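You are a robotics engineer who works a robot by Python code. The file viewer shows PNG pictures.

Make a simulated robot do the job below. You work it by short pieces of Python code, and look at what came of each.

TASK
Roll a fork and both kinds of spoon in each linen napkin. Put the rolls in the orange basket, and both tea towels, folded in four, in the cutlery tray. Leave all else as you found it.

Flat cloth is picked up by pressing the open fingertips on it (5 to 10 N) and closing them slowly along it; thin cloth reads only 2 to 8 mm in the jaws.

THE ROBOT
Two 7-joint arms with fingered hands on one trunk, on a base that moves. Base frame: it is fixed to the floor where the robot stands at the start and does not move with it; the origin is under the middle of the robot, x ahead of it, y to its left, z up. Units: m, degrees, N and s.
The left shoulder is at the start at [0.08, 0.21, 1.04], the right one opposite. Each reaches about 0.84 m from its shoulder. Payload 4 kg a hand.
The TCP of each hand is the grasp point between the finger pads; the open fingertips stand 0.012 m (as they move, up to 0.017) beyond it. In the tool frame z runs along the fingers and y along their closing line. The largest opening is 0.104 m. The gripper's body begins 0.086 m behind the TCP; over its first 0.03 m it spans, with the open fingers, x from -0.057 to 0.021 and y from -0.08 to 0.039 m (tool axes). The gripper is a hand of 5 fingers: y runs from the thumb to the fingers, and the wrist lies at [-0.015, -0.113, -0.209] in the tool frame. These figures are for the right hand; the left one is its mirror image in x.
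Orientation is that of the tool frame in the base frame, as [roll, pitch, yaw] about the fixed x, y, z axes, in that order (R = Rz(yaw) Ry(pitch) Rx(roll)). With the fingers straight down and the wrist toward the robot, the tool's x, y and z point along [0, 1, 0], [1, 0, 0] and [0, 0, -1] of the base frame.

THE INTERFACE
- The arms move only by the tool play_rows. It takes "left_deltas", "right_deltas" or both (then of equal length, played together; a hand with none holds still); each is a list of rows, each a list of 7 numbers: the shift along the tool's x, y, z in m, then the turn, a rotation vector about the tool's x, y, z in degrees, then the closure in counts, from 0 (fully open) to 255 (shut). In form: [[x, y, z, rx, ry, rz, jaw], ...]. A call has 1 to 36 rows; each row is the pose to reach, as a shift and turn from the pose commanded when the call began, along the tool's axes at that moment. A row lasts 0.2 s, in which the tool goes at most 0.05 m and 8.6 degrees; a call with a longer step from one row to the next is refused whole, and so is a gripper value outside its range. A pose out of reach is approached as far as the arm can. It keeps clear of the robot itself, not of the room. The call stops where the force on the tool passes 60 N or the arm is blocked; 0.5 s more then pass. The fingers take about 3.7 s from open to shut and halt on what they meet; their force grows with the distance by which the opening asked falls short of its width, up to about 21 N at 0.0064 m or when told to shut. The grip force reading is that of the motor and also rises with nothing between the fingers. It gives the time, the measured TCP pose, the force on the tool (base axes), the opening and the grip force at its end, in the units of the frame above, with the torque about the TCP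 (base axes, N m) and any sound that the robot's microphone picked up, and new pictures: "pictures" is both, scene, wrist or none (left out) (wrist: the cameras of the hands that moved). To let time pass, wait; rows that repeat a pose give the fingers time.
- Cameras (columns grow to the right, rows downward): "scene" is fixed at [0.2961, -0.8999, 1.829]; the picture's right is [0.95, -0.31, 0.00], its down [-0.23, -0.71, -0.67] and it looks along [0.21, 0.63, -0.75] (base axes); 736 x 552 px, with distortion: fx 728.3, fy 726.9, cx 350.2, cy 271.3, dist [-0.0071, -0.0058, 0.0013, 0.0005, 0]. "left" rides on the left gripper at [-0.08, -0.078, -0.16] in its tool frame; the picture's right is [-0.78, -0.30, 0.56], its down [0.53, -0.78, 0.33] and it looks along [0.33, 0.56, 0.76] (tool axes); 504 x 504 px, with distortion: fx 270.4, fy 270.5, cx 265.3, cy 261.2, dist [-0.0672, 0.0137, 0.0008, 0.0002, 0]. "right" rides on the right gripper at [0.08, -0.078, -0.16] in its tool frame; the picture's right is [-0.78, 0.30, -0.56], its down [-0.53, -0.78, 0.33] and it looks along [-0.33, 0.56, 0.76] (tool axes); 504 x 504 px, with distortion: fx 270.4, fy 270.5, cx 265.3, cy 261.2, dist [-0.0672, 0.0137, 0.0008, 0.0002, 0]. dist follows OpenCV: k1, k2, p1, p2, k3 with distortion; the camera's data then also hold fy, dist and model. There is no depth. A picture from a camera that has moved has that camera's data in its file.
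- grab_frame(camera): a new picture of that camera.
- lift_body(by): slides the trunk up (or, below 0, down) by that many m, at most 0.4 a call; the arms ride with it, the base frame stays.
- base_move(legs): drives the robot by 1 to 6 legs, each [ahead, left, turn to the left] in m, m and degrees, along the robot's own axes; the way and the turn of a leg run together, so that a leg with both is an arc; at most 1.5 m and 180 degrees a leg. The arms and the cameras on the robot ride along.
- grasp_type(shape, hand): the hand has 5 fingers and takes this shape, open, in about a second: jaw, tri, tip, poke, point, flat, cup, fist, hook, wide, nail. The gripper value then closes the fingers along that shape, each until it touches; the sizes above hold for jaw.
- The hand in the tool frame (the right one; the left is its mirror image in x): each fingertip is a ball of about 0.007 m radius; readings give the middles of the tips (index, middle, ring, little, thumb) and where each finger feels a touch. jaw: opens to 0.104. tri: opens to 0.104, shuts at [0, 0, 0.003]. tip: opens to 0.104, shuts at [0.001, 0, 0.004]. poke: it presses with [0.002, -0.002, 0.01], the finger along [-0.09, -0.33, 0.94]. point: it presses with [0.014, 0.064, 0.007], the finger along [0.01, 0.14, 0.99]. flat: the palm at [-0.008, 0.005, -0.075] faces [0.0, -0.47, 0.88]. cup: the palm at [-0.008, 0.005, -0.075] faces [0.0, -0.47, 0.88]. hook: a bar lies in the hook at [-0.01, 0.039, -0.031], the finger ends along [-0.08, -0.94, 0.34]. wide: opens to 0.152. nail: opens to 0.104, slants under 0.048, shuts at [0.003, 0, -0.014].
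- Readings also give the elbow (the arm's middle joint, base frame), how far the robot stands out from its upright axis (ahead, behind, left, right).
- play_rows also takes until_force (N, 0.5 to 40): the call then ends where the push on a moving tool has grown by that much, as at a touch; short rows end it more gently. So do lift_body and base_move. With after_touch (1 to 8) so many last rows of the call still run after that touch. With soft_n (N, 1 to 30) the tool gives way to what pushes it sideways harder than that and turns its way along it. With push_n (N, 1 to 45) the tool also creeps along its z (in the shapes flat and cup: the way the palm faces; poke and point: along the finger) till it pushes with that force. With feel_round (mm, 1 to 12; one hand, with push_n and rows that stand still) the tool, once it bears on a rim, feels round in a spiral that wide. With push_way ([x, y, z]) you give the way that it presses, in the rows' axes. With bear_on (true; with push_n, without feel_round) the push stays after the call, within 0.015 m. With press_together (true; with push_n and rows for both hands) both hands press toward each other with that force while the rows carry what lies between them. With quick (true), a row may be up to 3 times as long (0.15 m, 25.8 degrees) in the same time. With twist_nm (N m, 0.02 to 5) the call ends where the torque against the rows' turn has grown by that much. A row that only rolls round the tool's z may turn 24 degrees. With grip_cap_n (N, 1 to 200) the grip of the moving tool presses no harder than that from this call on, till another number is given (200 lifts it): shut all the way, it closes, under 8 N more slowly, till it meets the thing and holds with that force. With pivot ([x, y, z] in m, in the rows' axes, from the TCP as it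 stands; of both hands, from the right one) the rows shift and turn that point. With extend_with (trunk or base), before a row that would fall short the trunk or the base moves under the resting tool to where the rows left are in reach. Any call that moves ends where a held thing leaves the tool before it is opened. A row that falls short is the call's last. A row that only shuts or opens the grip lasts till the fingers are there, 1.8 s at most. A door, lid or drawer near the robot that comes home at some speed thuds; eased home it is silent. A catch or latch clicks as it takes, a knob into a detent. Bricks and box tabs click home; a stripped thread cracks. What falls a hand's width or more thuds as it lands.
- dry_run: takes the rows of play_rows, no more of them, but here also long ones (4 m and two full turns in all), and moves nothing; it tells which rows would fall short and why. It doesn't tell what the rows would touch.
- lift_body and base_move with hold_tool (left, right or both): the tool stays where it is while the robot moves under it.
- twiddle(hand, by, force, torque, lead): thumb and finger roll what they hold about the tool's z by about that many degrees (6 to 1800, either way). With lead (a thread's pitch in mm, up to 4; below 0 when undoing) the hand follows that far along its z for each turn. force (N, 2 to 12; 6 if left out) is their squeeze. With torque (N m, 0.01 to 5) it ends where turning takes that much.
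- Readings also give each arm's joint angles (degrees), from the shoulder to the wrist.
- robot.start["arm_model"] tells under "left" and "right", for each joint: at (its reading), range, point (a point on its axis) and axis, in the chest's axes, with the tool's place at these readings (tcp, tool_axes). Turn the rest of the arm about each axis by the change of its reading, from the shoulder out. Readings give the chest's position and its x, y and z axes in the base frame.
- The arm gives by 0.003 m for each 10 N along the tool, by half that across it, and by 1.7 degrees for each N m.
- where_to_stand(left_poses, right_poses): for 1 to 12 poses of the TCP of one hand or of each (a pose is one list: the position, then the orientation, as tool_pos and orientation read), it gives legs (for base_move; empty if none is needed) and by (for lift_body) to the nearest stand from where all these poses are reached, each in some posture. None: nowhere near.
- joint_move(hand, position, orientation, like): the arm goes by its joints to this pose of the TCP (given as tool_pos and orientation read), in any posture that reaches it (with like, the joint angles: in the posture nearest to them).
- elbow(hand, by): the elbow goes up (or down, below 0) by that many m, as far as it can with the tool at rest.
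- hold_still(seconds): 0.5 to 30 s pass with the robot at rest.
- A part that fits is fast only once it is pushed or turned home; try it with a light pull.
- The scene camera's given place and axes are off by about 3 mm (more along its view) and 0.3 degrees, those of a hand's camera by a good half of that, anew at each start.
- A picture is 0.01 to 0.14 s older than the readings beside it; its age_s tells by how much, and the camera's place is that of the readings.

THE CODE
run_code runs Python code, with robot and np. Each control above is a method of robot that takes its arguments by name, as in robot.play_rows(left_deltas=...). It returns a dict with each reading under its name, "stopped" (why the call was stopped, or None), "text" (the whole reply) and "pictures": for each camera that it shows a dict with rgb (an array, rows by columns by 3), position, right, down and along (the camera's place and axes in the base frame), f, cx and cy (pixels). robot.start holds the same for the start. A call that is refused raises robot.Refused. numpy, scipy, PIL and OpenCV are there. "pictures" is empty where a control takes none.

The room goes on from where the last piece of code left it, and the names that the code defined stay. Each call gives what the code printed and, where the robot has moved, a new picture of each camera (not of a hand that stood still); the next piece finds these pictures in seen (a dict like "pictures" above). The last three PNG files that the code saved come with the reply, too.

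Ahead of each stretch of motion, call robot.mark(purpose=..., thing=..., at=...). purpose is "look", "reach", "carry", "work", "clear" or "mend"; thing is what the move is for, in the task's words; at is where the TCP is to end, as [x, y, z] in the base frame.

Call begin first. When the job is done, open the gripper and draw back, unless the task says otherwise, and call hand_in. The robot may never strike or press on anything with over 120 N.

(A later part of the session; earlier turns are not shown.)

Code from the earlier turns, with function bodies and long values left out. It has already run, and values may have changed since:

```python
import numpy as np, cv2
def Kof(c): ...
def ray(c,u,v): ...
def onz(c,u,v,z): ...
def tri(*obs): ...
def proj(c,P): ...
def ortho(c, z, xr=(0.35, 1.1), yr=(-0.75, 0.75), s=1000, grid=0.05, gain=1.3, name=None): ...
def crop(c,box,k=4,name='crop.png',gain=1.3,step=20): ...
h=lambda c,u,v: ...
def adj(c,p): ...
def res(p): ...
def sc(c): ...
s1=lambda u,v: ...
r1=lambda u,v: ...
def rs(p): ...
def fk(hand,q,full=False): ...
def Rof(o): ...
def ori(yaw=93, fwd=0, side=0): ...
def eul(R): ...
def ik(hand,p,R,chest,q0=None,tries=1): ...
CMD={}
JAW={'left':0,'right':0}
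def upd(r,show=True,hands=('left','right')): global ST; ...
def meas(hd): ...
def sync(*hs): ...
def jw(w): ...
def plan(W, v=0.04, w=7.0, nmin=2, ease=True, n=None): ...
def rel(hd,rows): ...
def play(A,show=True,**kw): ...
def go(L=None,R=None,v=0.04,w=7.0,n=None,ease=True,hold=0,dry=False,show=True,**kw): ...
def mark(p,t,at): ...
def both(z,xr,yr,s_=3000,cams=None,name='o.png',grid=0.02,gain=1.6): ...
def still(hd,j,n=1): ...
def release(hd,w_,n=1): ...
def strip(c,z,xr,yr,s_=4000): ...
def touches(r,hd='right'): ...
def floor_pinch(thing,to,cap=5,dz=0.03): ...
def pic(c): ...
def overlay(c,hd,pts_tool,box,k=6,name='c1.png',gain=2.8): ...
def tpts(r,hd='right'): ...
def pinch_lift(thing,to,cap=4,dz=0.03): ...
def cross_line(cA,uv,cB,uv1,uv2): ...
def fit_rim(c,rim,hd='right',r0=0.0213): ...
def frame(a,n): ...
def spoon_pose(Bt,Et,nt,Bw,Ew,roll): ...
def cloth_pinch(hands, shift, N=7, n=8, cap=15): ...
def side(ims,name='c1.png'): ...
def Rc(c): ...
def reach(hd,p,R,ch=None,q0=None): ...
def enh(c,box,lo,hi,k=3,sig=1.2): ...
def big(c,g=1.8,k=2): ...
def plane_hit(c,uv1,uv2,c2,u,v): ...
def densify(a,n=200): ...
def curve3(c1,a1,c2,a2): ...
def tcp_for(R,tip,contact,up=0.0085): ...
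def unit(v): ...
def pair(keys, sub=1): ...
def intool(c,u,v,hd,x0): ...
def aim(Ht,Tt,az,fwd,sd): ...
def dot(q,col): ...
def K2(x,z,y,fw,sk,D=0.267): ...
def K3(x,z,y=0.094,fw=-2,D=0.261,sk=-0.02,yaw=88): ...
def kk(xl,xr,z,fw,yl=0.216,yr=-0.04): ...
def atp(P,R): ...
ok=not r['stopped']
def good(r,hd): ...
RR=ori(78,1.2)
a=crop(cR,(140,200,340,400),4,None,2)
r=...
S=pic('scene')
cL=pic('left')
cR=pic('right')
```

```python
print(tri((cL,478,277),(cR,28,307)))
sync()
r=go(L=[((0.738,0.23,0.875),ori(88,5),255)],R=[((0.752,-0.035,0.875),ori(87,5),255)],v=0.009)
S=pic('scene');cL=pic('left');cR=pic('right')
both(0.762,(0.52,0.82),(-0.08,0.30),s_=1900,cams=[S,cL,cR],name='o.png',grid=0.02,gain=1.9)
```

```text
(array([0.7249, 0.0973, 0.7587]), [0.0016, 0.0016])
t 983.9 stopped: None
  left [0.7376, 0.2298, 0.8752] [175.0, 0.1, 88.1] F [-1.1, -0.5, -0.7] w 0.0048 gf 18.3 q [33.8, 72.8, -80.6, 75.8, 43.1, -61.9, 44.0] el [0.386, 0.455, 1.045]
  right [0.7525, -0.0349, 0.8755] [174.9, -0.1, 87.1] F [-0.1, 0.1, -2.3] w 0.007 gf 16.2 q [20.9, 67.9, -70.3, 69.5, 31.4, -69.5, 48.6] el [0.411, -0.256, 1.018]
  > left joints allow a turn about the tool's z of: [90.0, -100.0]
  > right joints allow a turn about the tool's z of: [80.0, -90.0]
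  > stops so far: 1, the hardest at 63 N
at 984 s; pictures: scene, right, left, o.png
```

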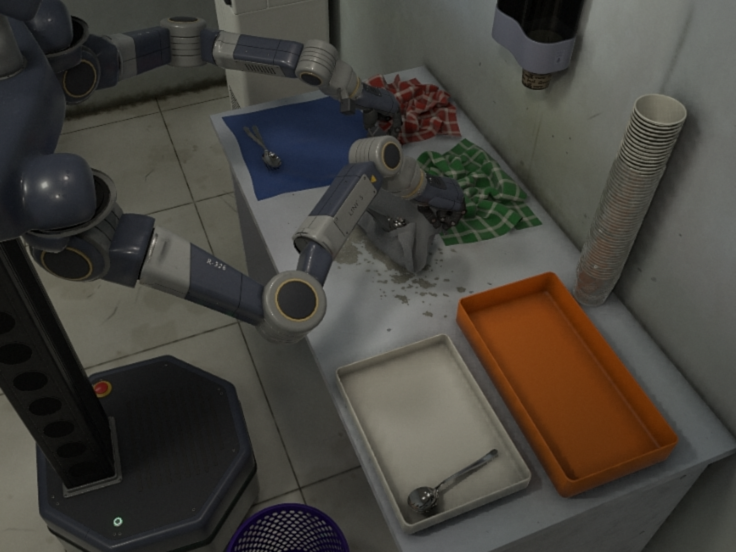

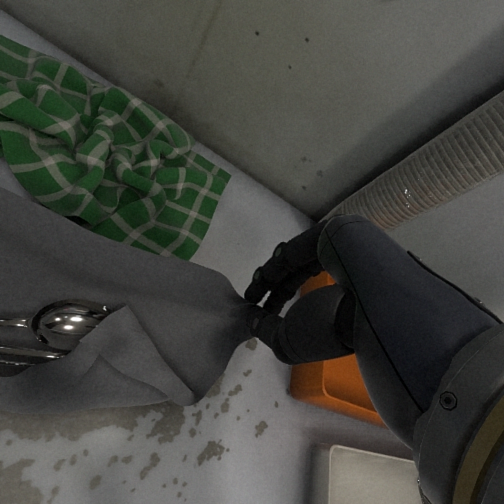

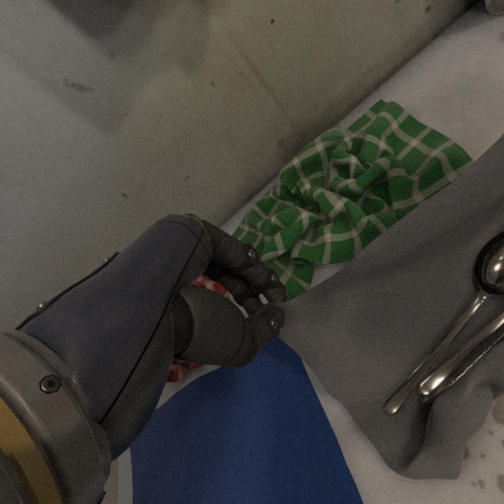

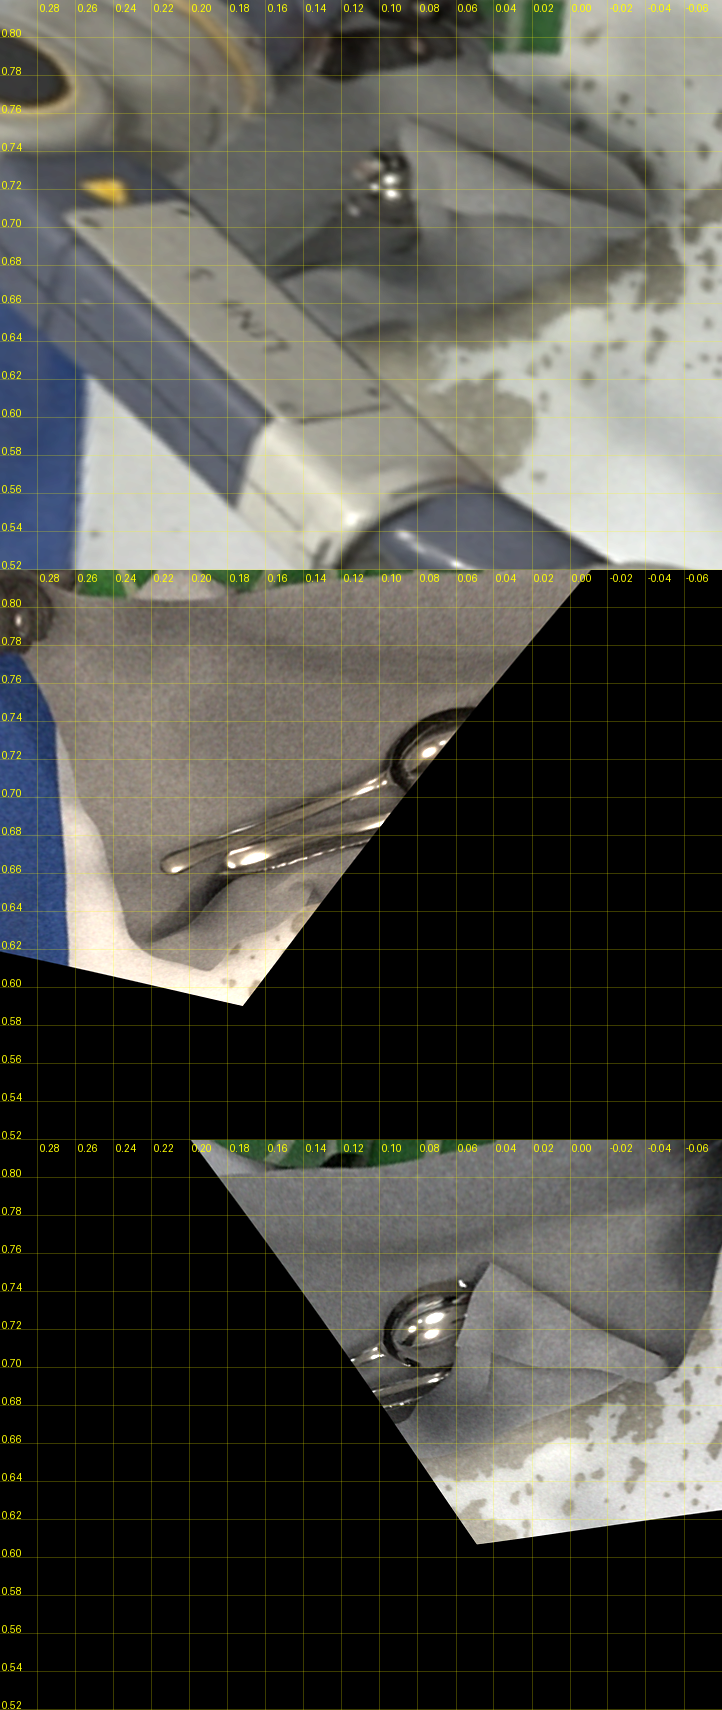

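```python
mark('mend','linen napkin (grey): open the crumpled flap',(0.70,-0.035,0.915))
r=go(L=[((0.70,0.23,0.905),ori(88,3),255)],R=[((0.70,-0.035,0.915),ori(88,3),255)],v=0.011)
S=pic('scene');cL=pic('left');cR=pic('right')
both(0.762,(0.52,0.78),(-0.08,0.30),s_=2100,cams=[S,cL,cR],name='o.png',grid=0.02,gain=1.9)
```

```text
t 986.0 stopped: None
  left [0.7001, 0.2302, 0.9049] [177.0, 0.1, 88.1] F [0.9, -1.1, 1.0] w 0.0048 gf 17.8 q [37.5, 75.3, -79.5, 85.1, 46.3, -69.4, 46.0] el [0.376, 0.471, 1.058]
  right [0.6999, -0.0355, 0.9147] [176.8, 0.0, 88.1] F [0.5, 1.2, -2.0] w 0.007 gf 16.7 q [25.8, 69.5, -69.6, 83.3, 34.9, -80.6, 50.3] el [0.403, -0.278, 1.026]
  > left joints allow a turn about the tool's z of: [110.0, -120.0]
  > right joints allow a turn about the tool's z of: [110.0, -120.0]
  > stops so far: 1, the hardest at 63 N
at 986 s; pictures: scene, right, left, o.png
```

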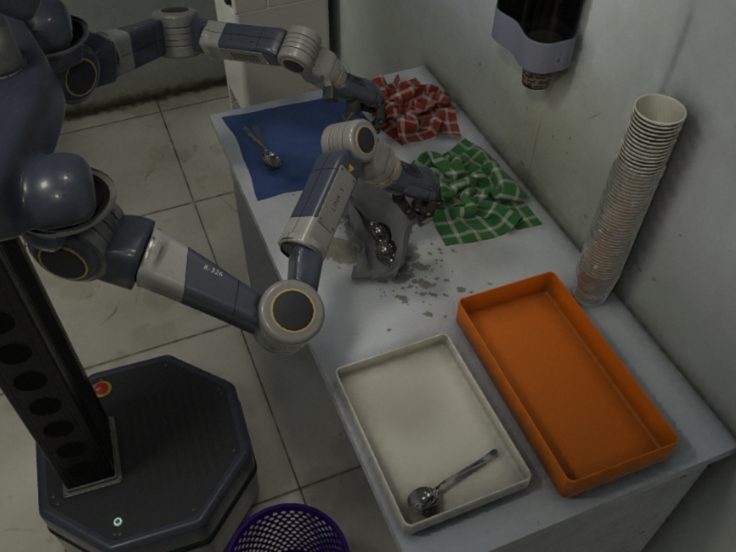

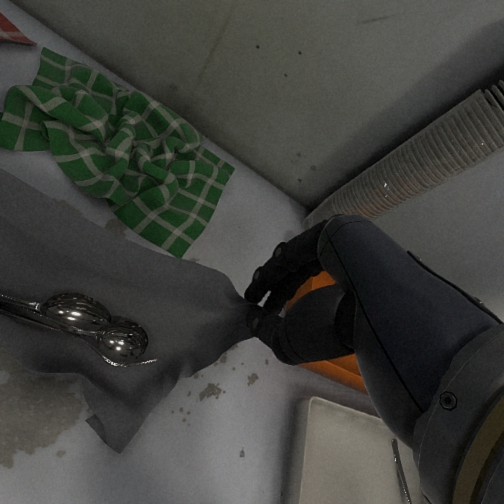

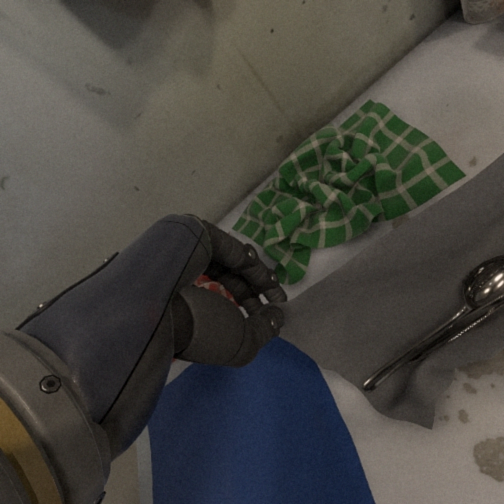

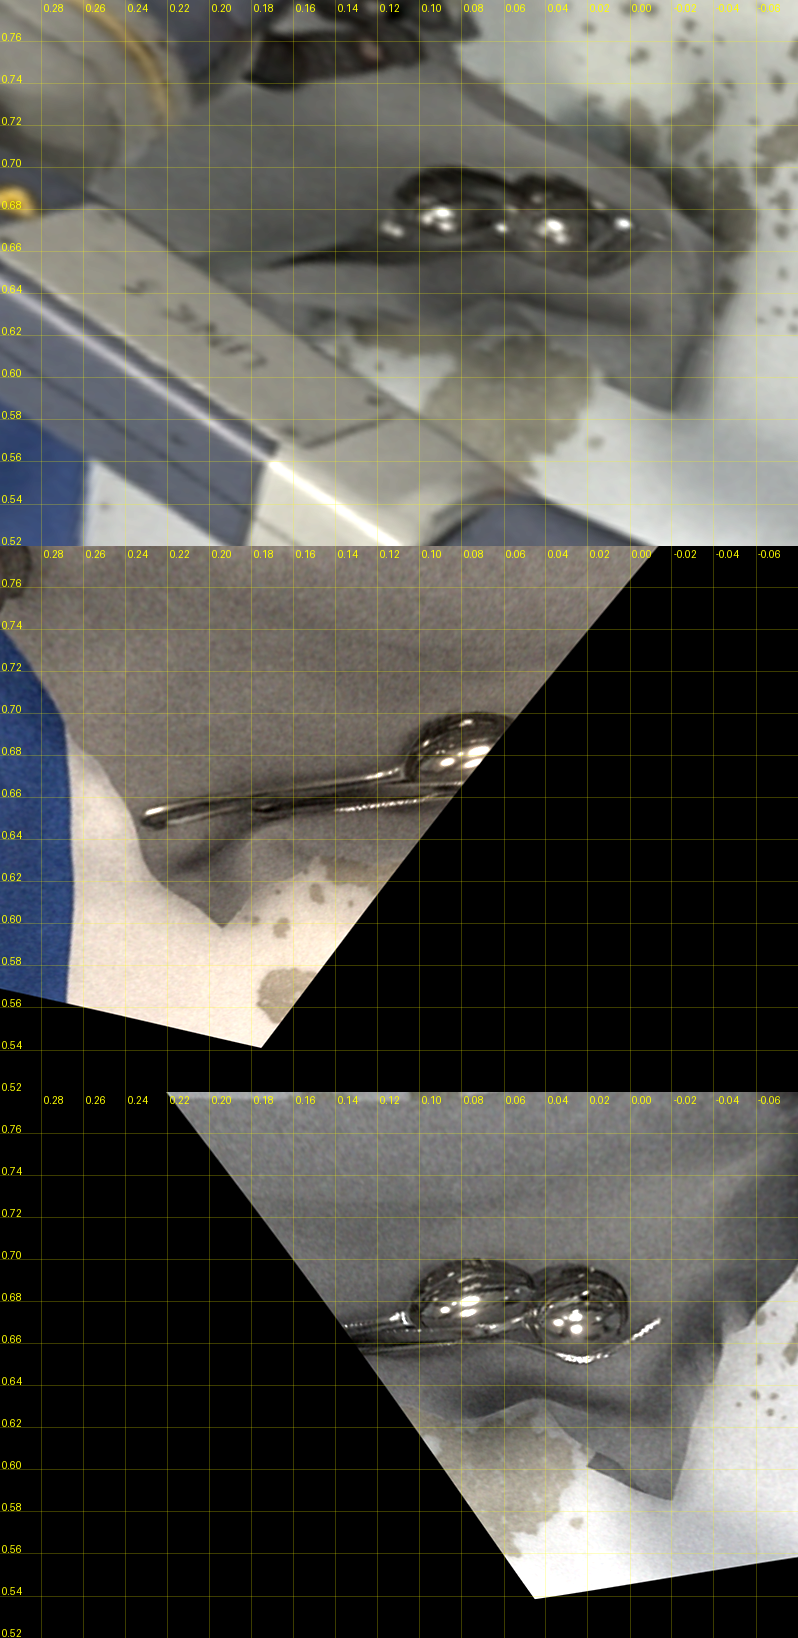

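```python
mark('mend','linen napkin (grey): lay the far part back',(0.90,-0.04,0.815))
Lw=[((0.77,0.233,0.885),ori(88,10),None),((0.83,0.236,0.835),ori(88,20),None),((0.865,0.237,0.818),ori(88,26),None),((0.905,0.237,0.815),ori(88,30),None)]
Rw=[((0.78,-0.033,0.89),ori(90,10),None),((0.845,-0.031,0.835),ori(90,20),None),((0.87,-0.03,0.812),ori(90,26),None),((0.905,-0.03,0.80),ori(90,30),None)]
r=go(L=Lw,R=Rw,v=0.018,dry=True)
```

```text
16 rows; every row is in reach
left fingertips at the last pose, as now bent (base frame): [[0.914, 0.227, 0.818], [0.912, 0.246, 0.818], [0.87, 0.263, 0.87], [0.867, 0.275, 0.874], [0.903, 0.235, 0.813]]
right fingertips at the last pose, as now bent (base frame): [[0.917, -0.02, 0.803], [0.915, -0.038, 0.803], [0.869, -0.054, 0.855], [0.865, -0.066, 0.858], [0.902, -0.028, 0.798]]
at 986 s; pictures: scene
```

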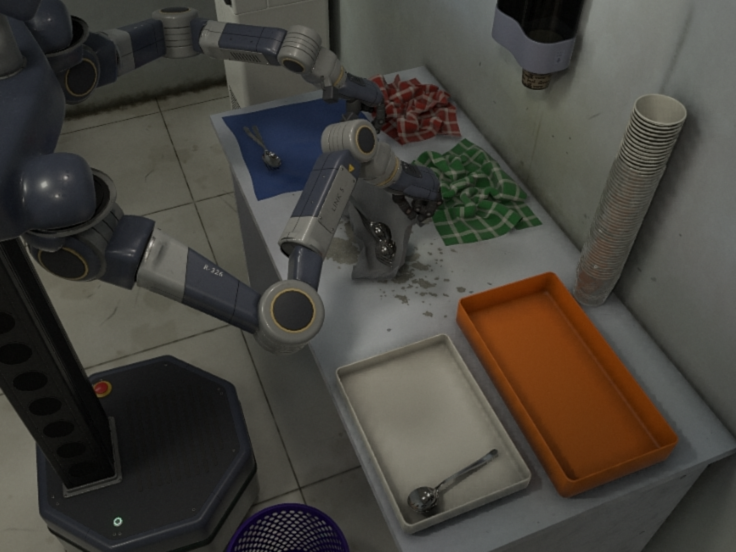

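```python
r=go(L=Lw,R=Rw,v=0.018)
S=pic('scene');cL=pic('left');cR=pic('right')
crop(S,(300,150,520,320),6,'s.png',1.8)
```

```text
t 992.3 stopped: None
  left [0.9048, 0.2361, 0.8163] [149.7, 0.0, 88.1] F [-0.3, 0.9, 0.3] w 0.0048 gf 18.1 q [11.5, 65.6, -73.8, 27.3, 8.3, -15.1, 60.6] el [0.421, 0.353, 1.009]
  right [0.9062, -0.0292, 0.8011] [149.9, 0.2, 90.0] F [-1.0, -0.1, -3.0] w 0.007 gf 15.7 q [-1.3, 65.4, -67.8, 17.7, -7.4, -18.4, 75.3] el [0.43, -0.153, 1.006]
  > left joints allow a turn about the tool's z of: [0.0, -40.0]
  > right joints allow a turn about the tool's z of: [20.0, -10.0]
  > stops so far: 1, the hardest at 63 N
at 992 s; pictures: scene, right, left, s.png
```

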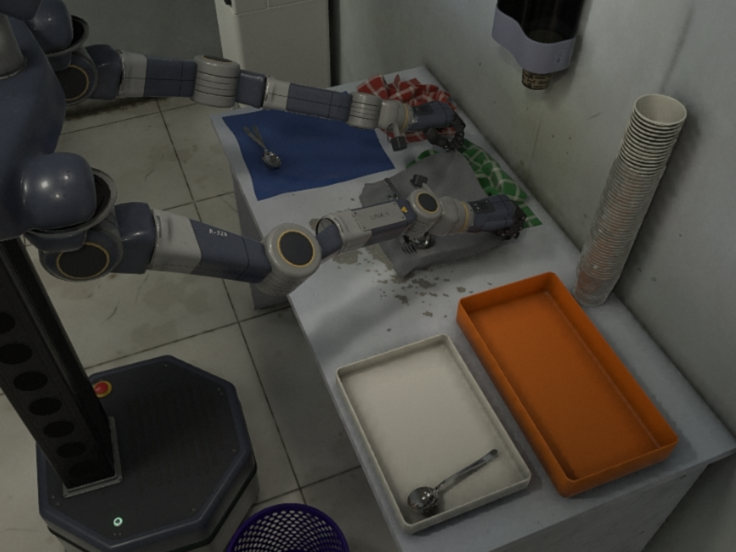

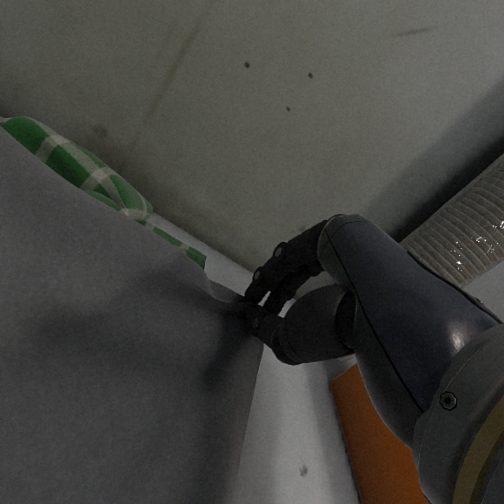

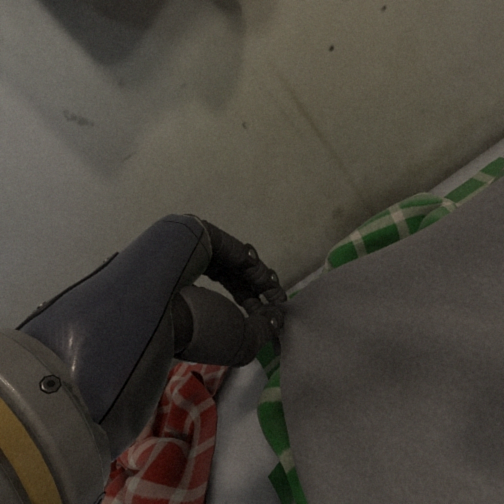

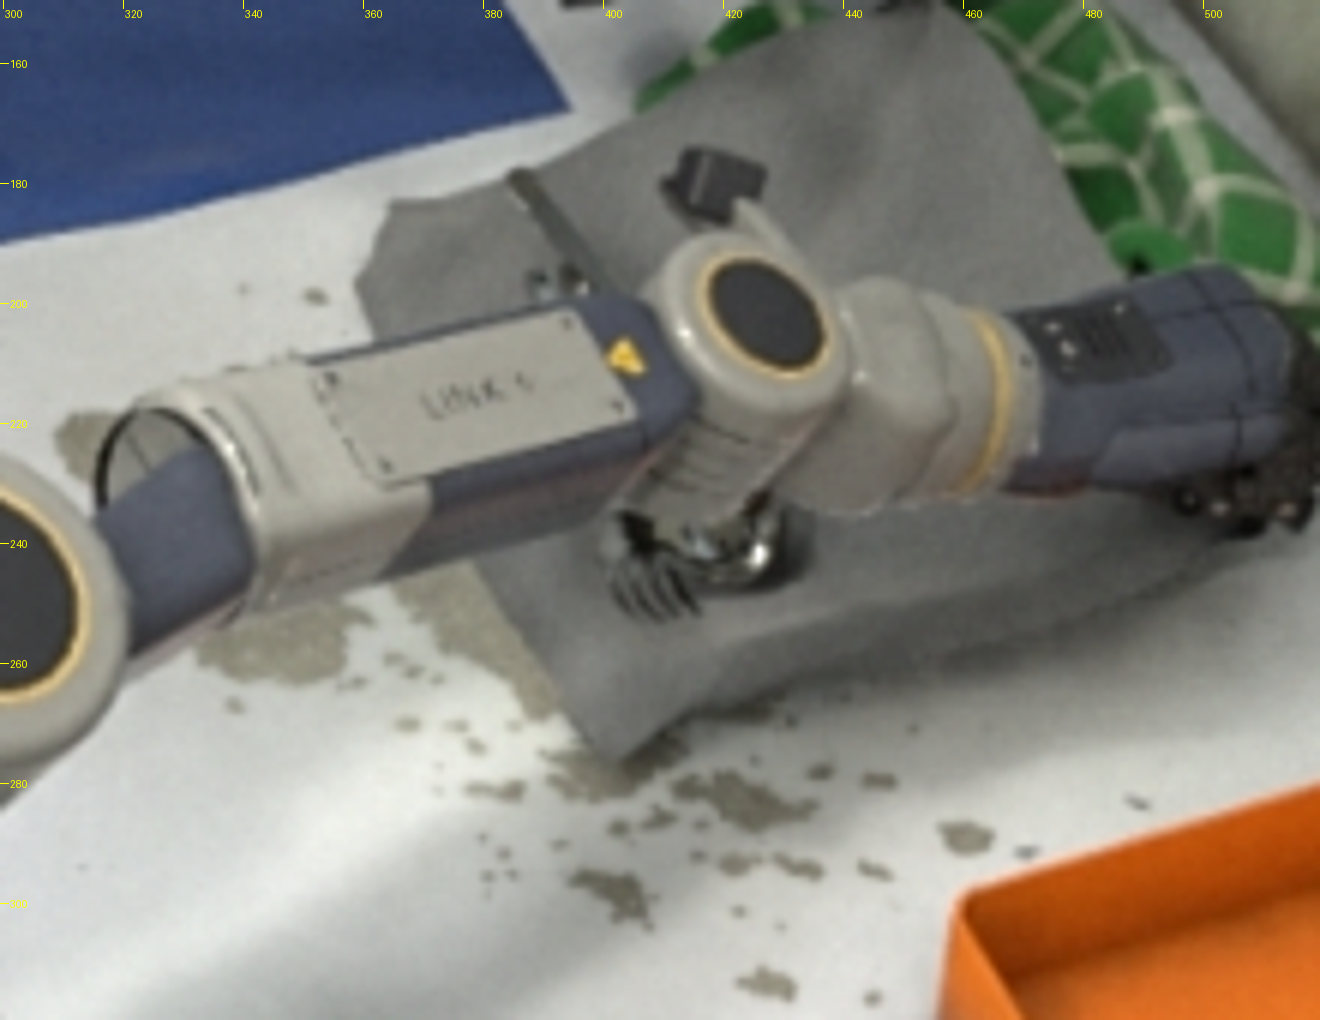

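```python
mark('reach','linen napkin (grey): near corners',(0.69,-0.03,0.83))
pl,RL=CMD['left'];pr,RR=CMD['right']
r=play({'left':[(pl,RL,jw(0.03))],'right':[(pr,RR,jw(0.03))]},show=False)
r=go(L=[(pl+[-0.015,0.006,0.04],ori(88,26),jw(0.04)),((0.78,0.24,0.87),ori(90,12),jw(0.046)),((0.67,0.225,0.83),ori(92,1.3),jw(0.046))],
     R=[(pr+[-0.015,-0.006,0.04],ori(90,26),jw(0.04)),((0.78,-0.04,0.865),ori(90,12),jw(0.046)),((0.69,-0.035,0.83),ori(92,1.3),jw(0.046))],v=0.04,hold=1)
S=pic('scene');cL=pic('left');cR=pic('right')
both(0.757,(0.62,0.92),(-0.08,0.30),s_=1900,cams=[S,cL,cR],name='o.png',grid=0.02,gain=1.9)
```

```text
t 996.5 stopped: None
  left [0.6702, 0.2244, 0.8298] [178.4, 0.0, 92.1] F [-0.4, -0.2, 0.7] w 0.0466 gf 0.1 q [39.3, 67.4, -87.7, 88.2, 36.0, -67.5, 56.1] el [0.361, 0.47, 1.022]
  right [0.6904, -0.0352, 0.8298] [178.5, -0.1, 92.3] F [-1.2, 1.3, -0.3] w 0.0455 gf 0.1 q [28.5, 59.5, -74.4, 81.2, 30.0, -70.8, 46.3] el [0.376, -0.279, 0.982]
  > left joints allow a turn about the tool's z of: [130.0, -130.0]
  > right joints allow a turn about the tool's z of: [110.0, -110.0]
  > stops so far: 1, the hardest at 63 N
at 997 s; pictures: scene, right, left, o.png
```

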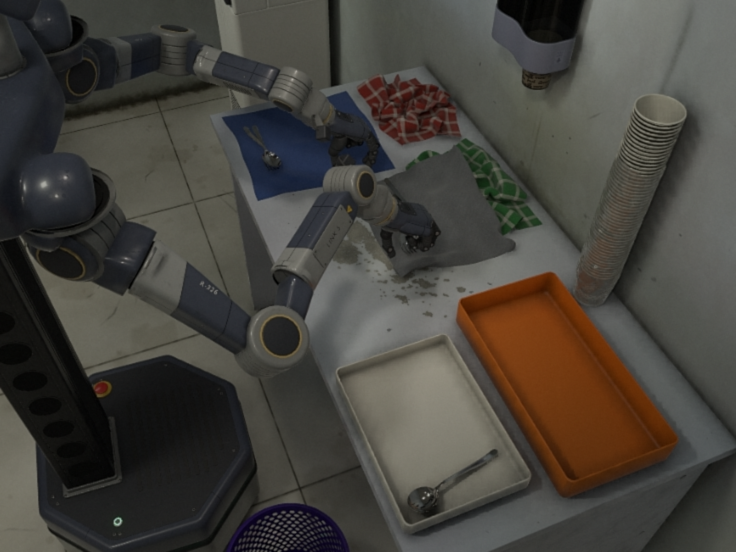

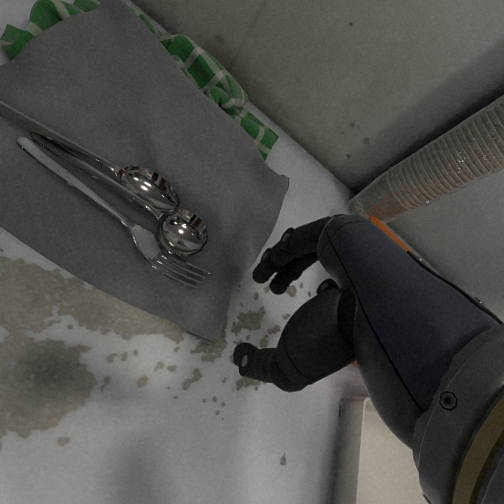

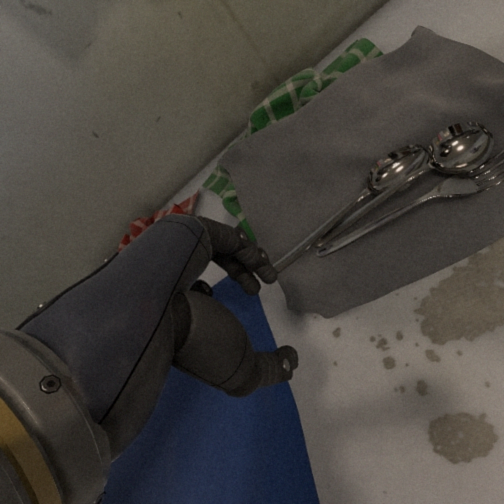

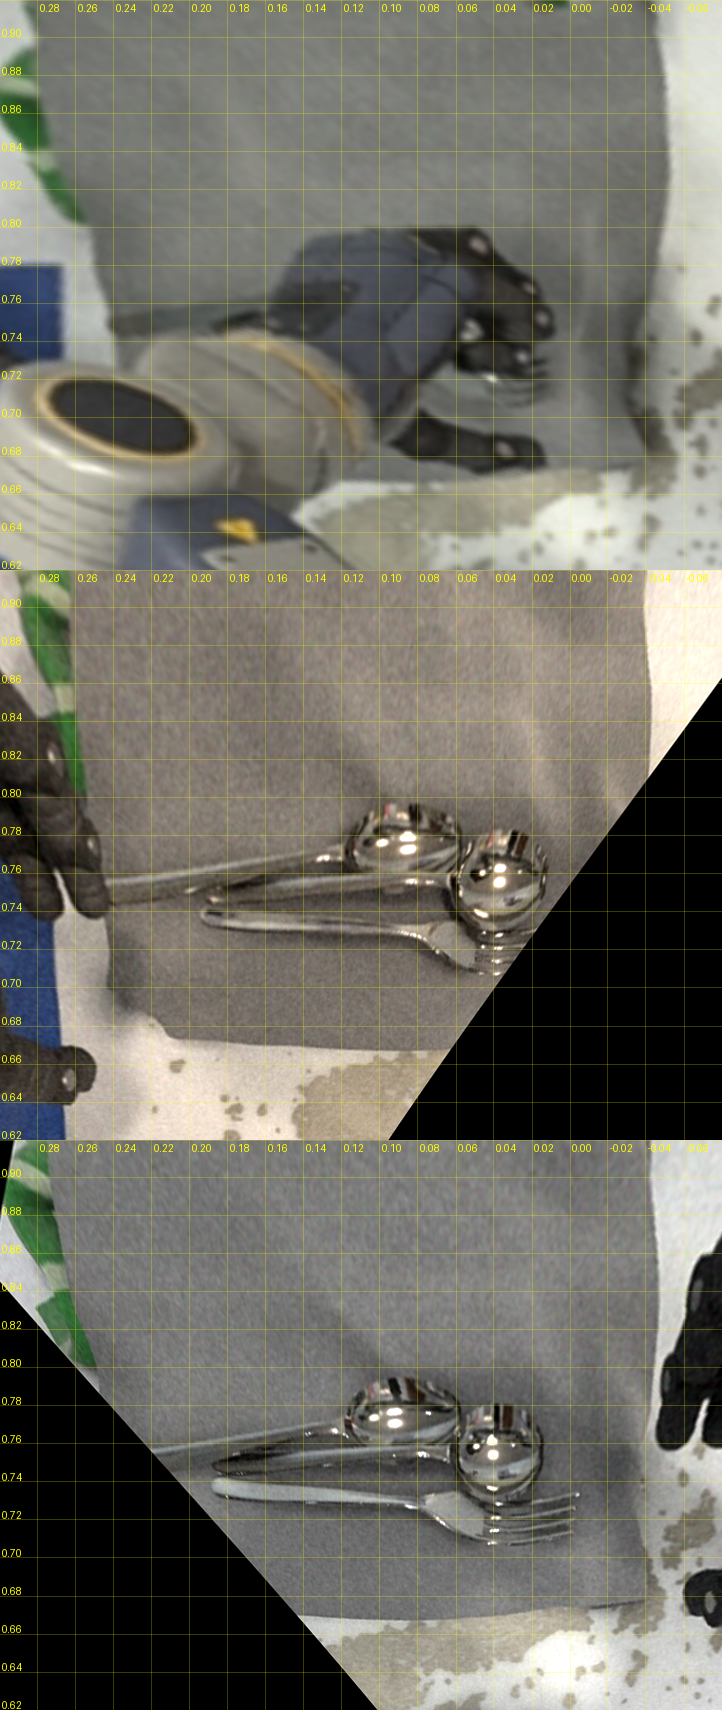

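```python
mark('mend','oval spoon: slide it back in line',(0.779,0.083,0.79))
r=robot.grasp_type(shape='poke',hand='right');upd(r,False);JAW['right']=0;sync('right')
print(r['right_fingertips'])
print(tri((cR,179,207),(cL,424,150)),tri((cR,120,174),(cL,371,188)),tri((cR,210,275),(cL,503,152)))
side([crop(cR,(100,150,230,300),6,None,2,step=10),crop(cL,(350,110,504,220),6,None,2,step=10)])
```

```text
[[0.0, 0.0121, 0.0066], [-0.0095, -0.003, -0.045], [-0.0253, -0.0073, -0.0494], [-0.0373, -0.0092, -0.0543], [0.0367, 0.0397, -0.0307]]
(array([0.7811, 0.0559, 0.7504]), [0.0005, 0.0005]) (array([0.7691, 0.1159, 0.7574]), [0.0017, 0.0017]) (array([ 0.775 , -0.0221,  0.6795]), [0.0002, 0.0002])
at 998 s; pictures: scene, right, c1.png
```

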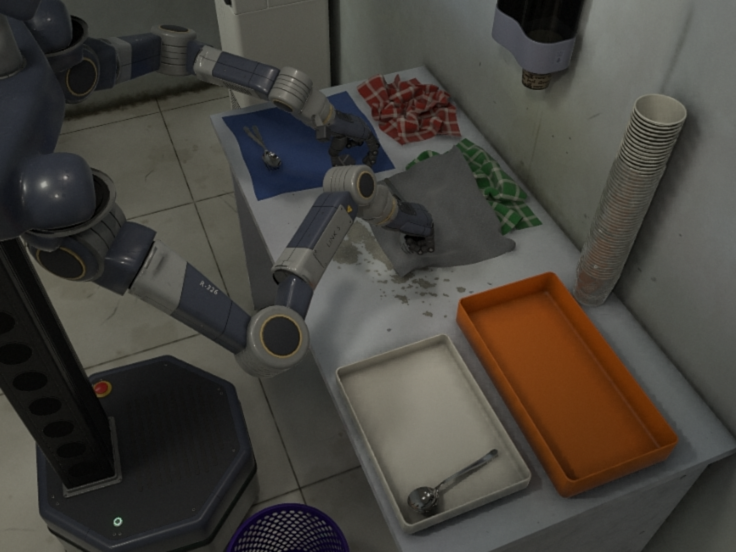

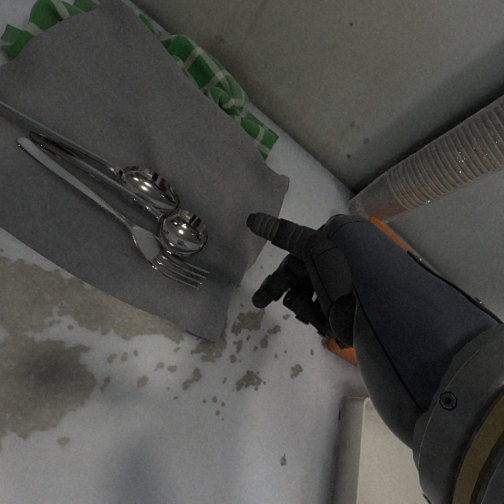

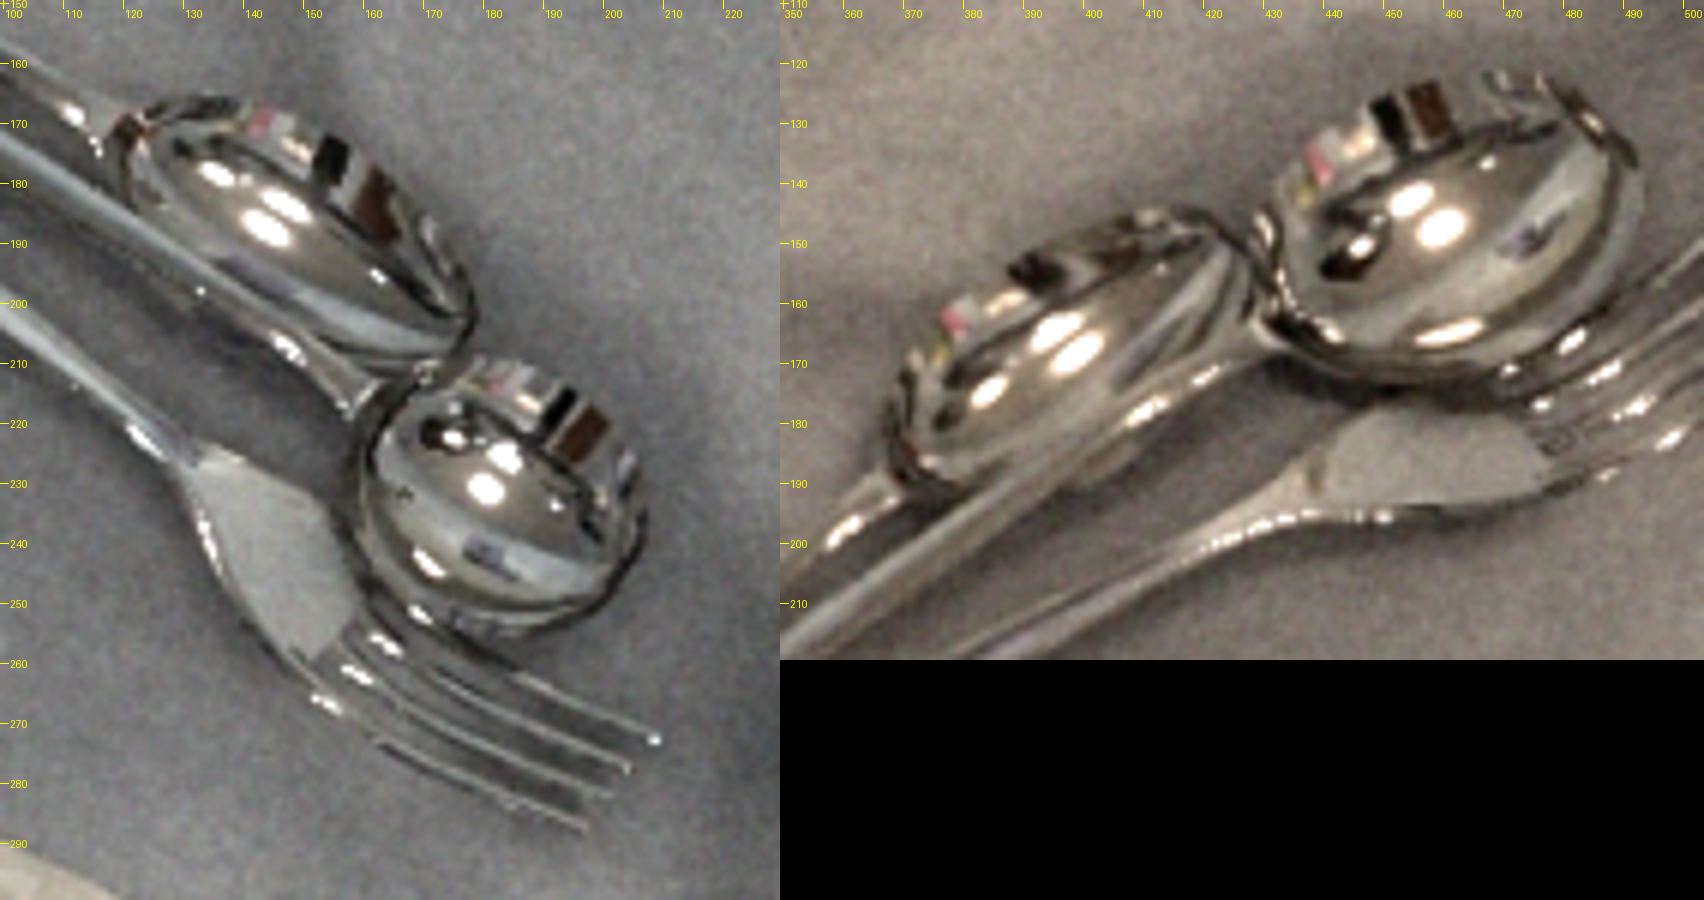

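```python
IX=np.array([0,0.0121,0.0066])
Rp=ori(90,8,0)
def ix(P,R=Rp): return (np.array(P,float)-R.apply(IX),R,0)
r=go(R=[ix((0.765,0.06,0.81)),ix((0.774,0.083,0.785)),ix((0.774,0.083,0.7645))],
     L=[((0.67,0.27,0.83),ori(92,1.3),None),((0.67,0.30,0.83),ori(92,1.3),None),((0.67,0.30,0.83),ori(92,1.3),None)],v=0.025,hold=1)
print(tpts(r))
cL=pic('left');cR=pic('right');a=crop(cR,(150,200,350,400),4,None,2)
r=go(R=[ix((0.780,0.066,0.7645)),ix((0.789,0.04,0.7645))],v=0.007)
print(tpts(r))
cL=pic('left');cR=pic('right')
side([a,crop(cR,(150,200,350,400),4,None,2)])
```

```text
t 1001.0 stopped: None
  left [0.6698, 0.2996, 0.8298] [178.4, 0.1, 92.1] F [-0.5, 0.3, 1.3] w 0.0466 gf 0.0 q [50.6, 68.9, -89.1, 88.7, 41.7, -61.6, 46.9] el [0.321, 0.508, 1.029]
  right [0.7616, 0.0825, 0.769] [172.1, 0.3, 90.0] F [-0.2, 0.4, -1.2] w 0.0 gf 0.0 q [0.0, 62.0, -73.7, 48.1, 19.8, -54.9, 61.1] el [0.423, -0.16, 0.991]
  > left joints allow a turn about the tool's z of: [120.0, -140.0]
  > right joints allow a turn about the tool's z of: [50.0, -80.0]
  > stops so far: 1, the hardest at 63 N
[None, None, None, None, None]
t 1003.3 stopped: None
  right [0.7762, 0.0397, 0.7697] [172.1, 0.3, 90.0] F [0.3, 1.8, -0.2] w 0.0 gf 0.0 q [5.6, 61.3, -72.8, 49.0, 21.3, -52.3, 55.7] el [0.418, -0.185, 0.988]
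  > right_touch: [[-0.0049, 0.0044, 0.0095], -, -, -, -]
  > right joints allow a turn about the tool's z of: [50.0, -70.0]
  > stops so far: 1, the hardest at 63 N
[[-0.0049, 0.0044, 0.0095], None, None, None, None]
at 1003 s; pictures: scene, right, left, c1.png
```

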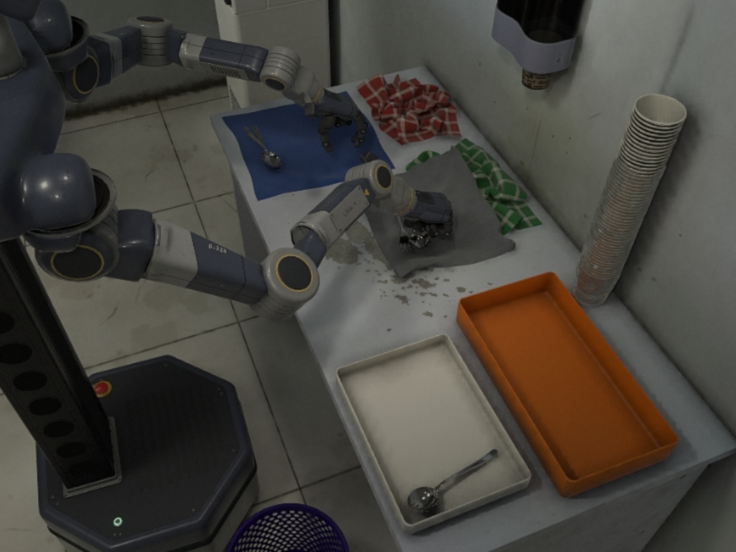

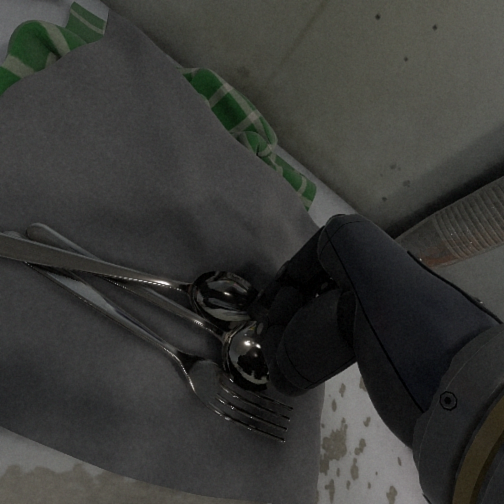

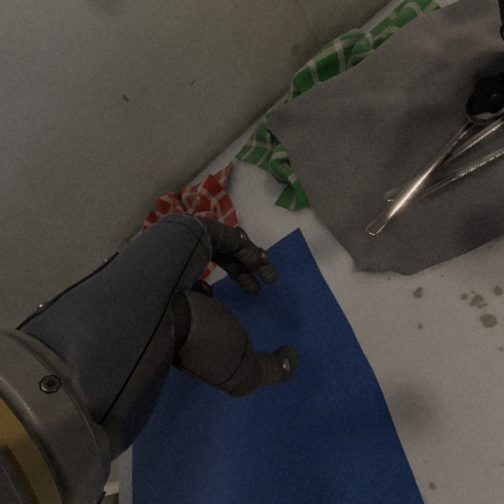

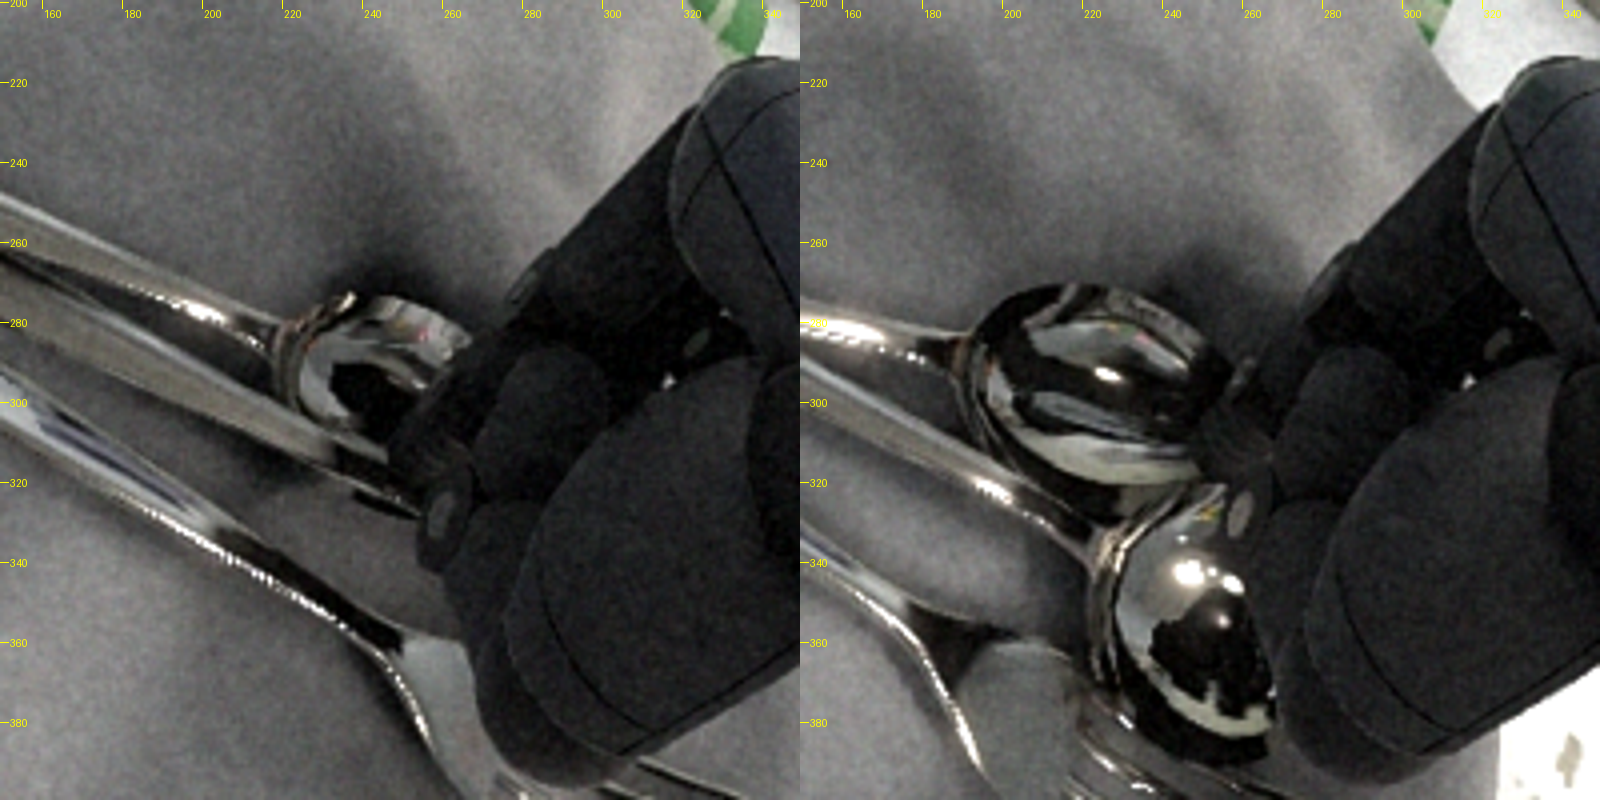

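```python
r=go(R=[ix((0.789,0.04,0.775)),ix((0.785,0.036,0.79))],v=0.005,show=False)
mark('mend','fork: slide it back in line',(0.71,-0.02,0.79))
r=go(R=[ix((0.745,0.0,0.80)),ix((0.722,-0.022,0.795))],v=0.025)
S=pic('scene');cL=pic('left');cR=pic('right')
both(0.76,(0.64,0.84),(-0.06,0.28),s_=2600,cams=[S,cL,cR],name='o.png',grid=0.02,gain=1.9)
```

```text
t 1006.9 stopped: None
  right [0.7088, -0.0223, 0.8003] [172.1, 0.3, 90.0] F [-0.1, 0.8, -1.6] w 0.0 gf 0.0 q [26.3, 56.2, -78.3, 77.9, 18.9, -63.6, 54.9] el [0.373, -0.267, 0.968]
  > right joints allow a turn about the tool's z of: [100.0, -120.0]
  > stops so far: 1, the hardest at 63 N
at 1007 s; pictures: scene, right, o.png
```

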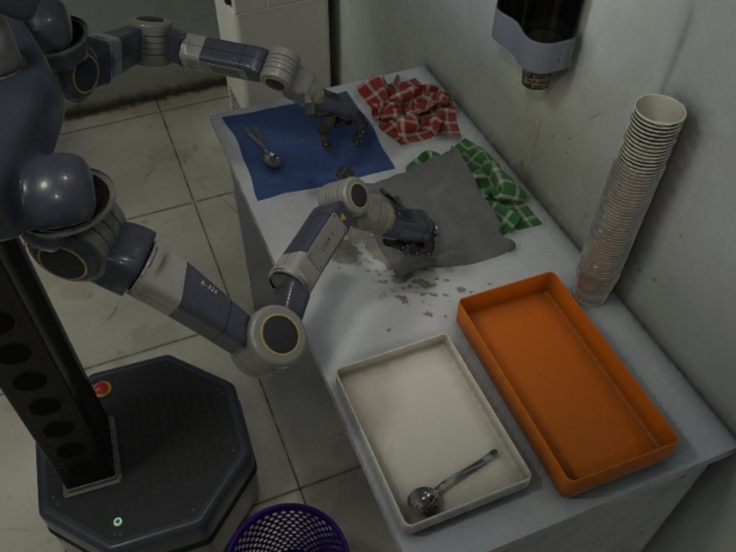

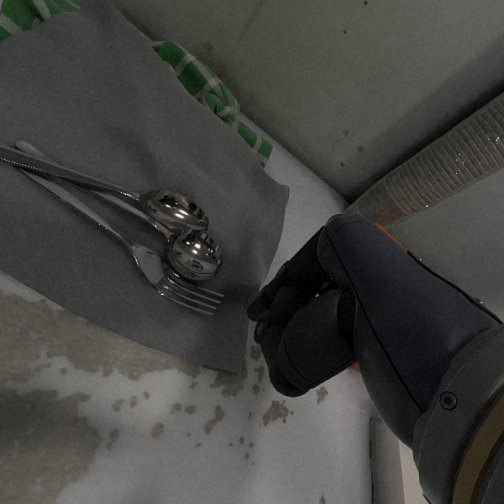

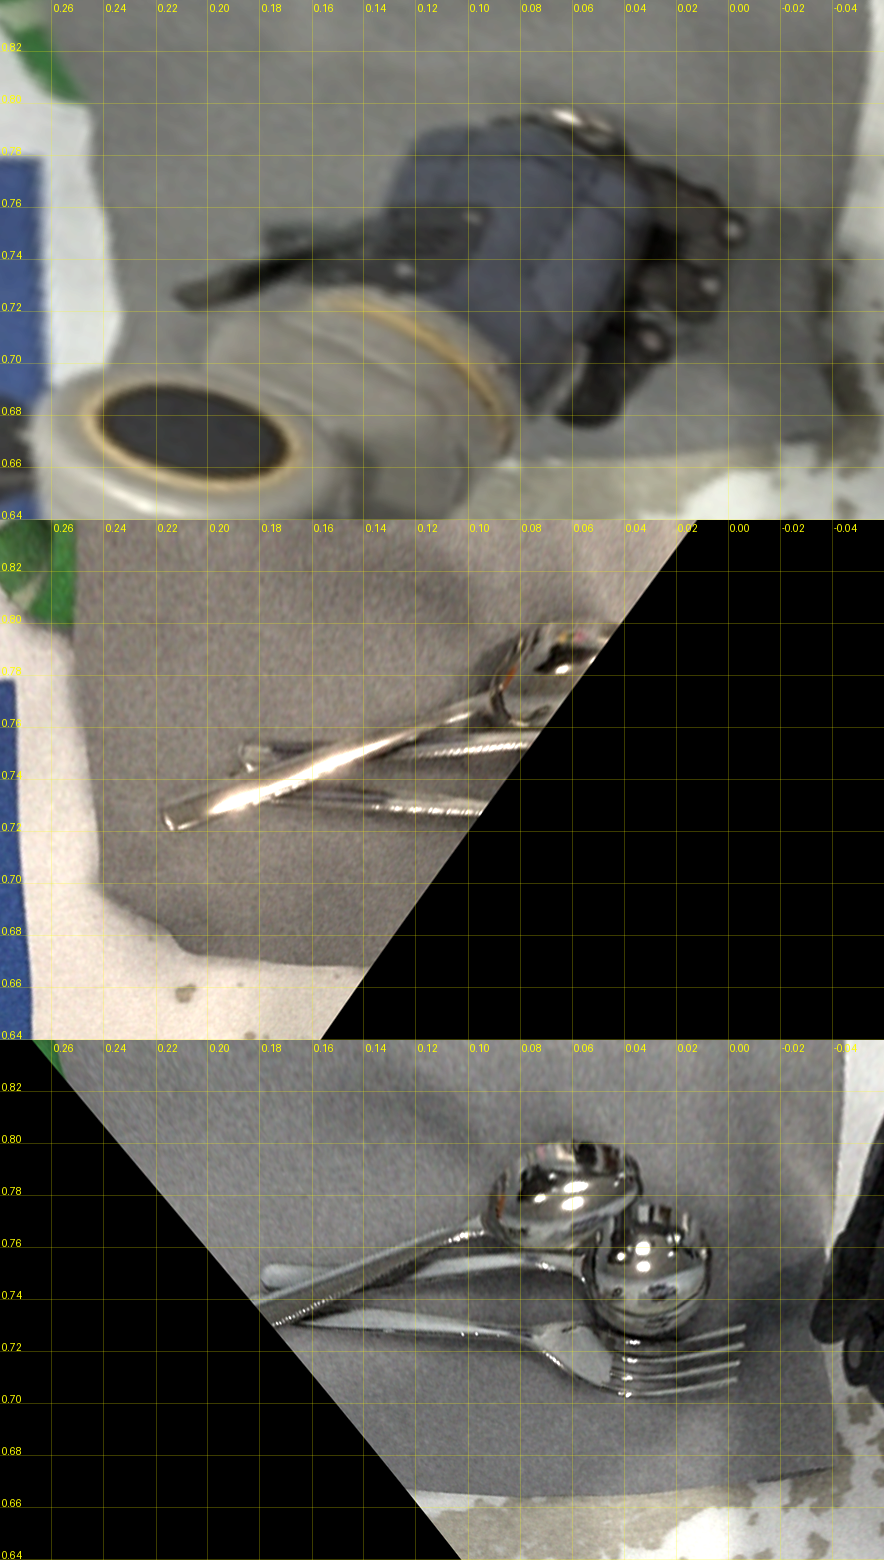

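```python
r=go(R=[ix((0.717,-0.021,0.7635)),ix((0.7175,-0.012,0.7635)),ix((0.7185,0.006,0.7635))],v=0.009)
print(tpts(r))
mark('reach','linen napkin (grey): near edge',(0.711,-0.022,0.80))
r=go(R=[ix((0.718,-0.002,0.775)),((0.711,-0.022,0.81),ori(94,1.3),0)],
     L=[((0.675,0.27,0.825),ori(65,1.5),jw(0.044)),((0.683,0.20,0.81),ori(2,1.5),jw(0.042))],v=0.03,w=7.5)
r=robot.grasp_type(shape='tri',hand='right');upd(r,False);JAW['right']=0;sync('right')
S=pic('scene');cL=pic('left');cR=pic('right')
both(0.757,(0.64,0.84),(-0.06,0.28),s_=2600,cams=[S,cL,cR],name='o.png',grid=0.02,gain=1.9)
```

```text
t 1009.0 stopped: None
  right [0.7056, 0.0057, 0.7684] [172.1, 0.3, 90.0] F [0.1, -0.7, -0.3] w 0.0 gf 0.1 q [21.3, 53.6, -79.1, 73.2, 14.5, -61.3, 59.3] el [0.376, -0.246, 0.957]
  > right joints allow a turn about the tool's z of: [90.0, -110.0]
  > stops so far: 1, the hardest at 63 N
[None, None, None, None, None]
t 1013.3 stopped: None
  left [0.6824, 0.1995, 0.8102] [178.2, 0.0, 2.2] F [0.0, 0.7, 0.3] w 0.0418 gf 0.0 q [25.3, 70.7, -75.2, 42.5, 104.3, -75.2, -79.1] el [0.405, 0.418, 1.034]
  right [0.7109, -0.0221, 0.8098] [178.7, 0.3, 93.6] F [0.0, -0.2, 0.6] w 0.0 gf 0.0 q [24.3, 60.6, -75.5, 73.5, 31.0, -65.6, 45.6] el [0.389, -0.264, 0.987]
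  > left joints allow a turn about the tool's z of: [30.0, -200.0]
  > right joints allow a turn about the tool's z of: [90.0, -100.0]
  > stops so far: 1, the hardest at 63 N
at 1014 s; pictures: scene, right, left, o.png
```

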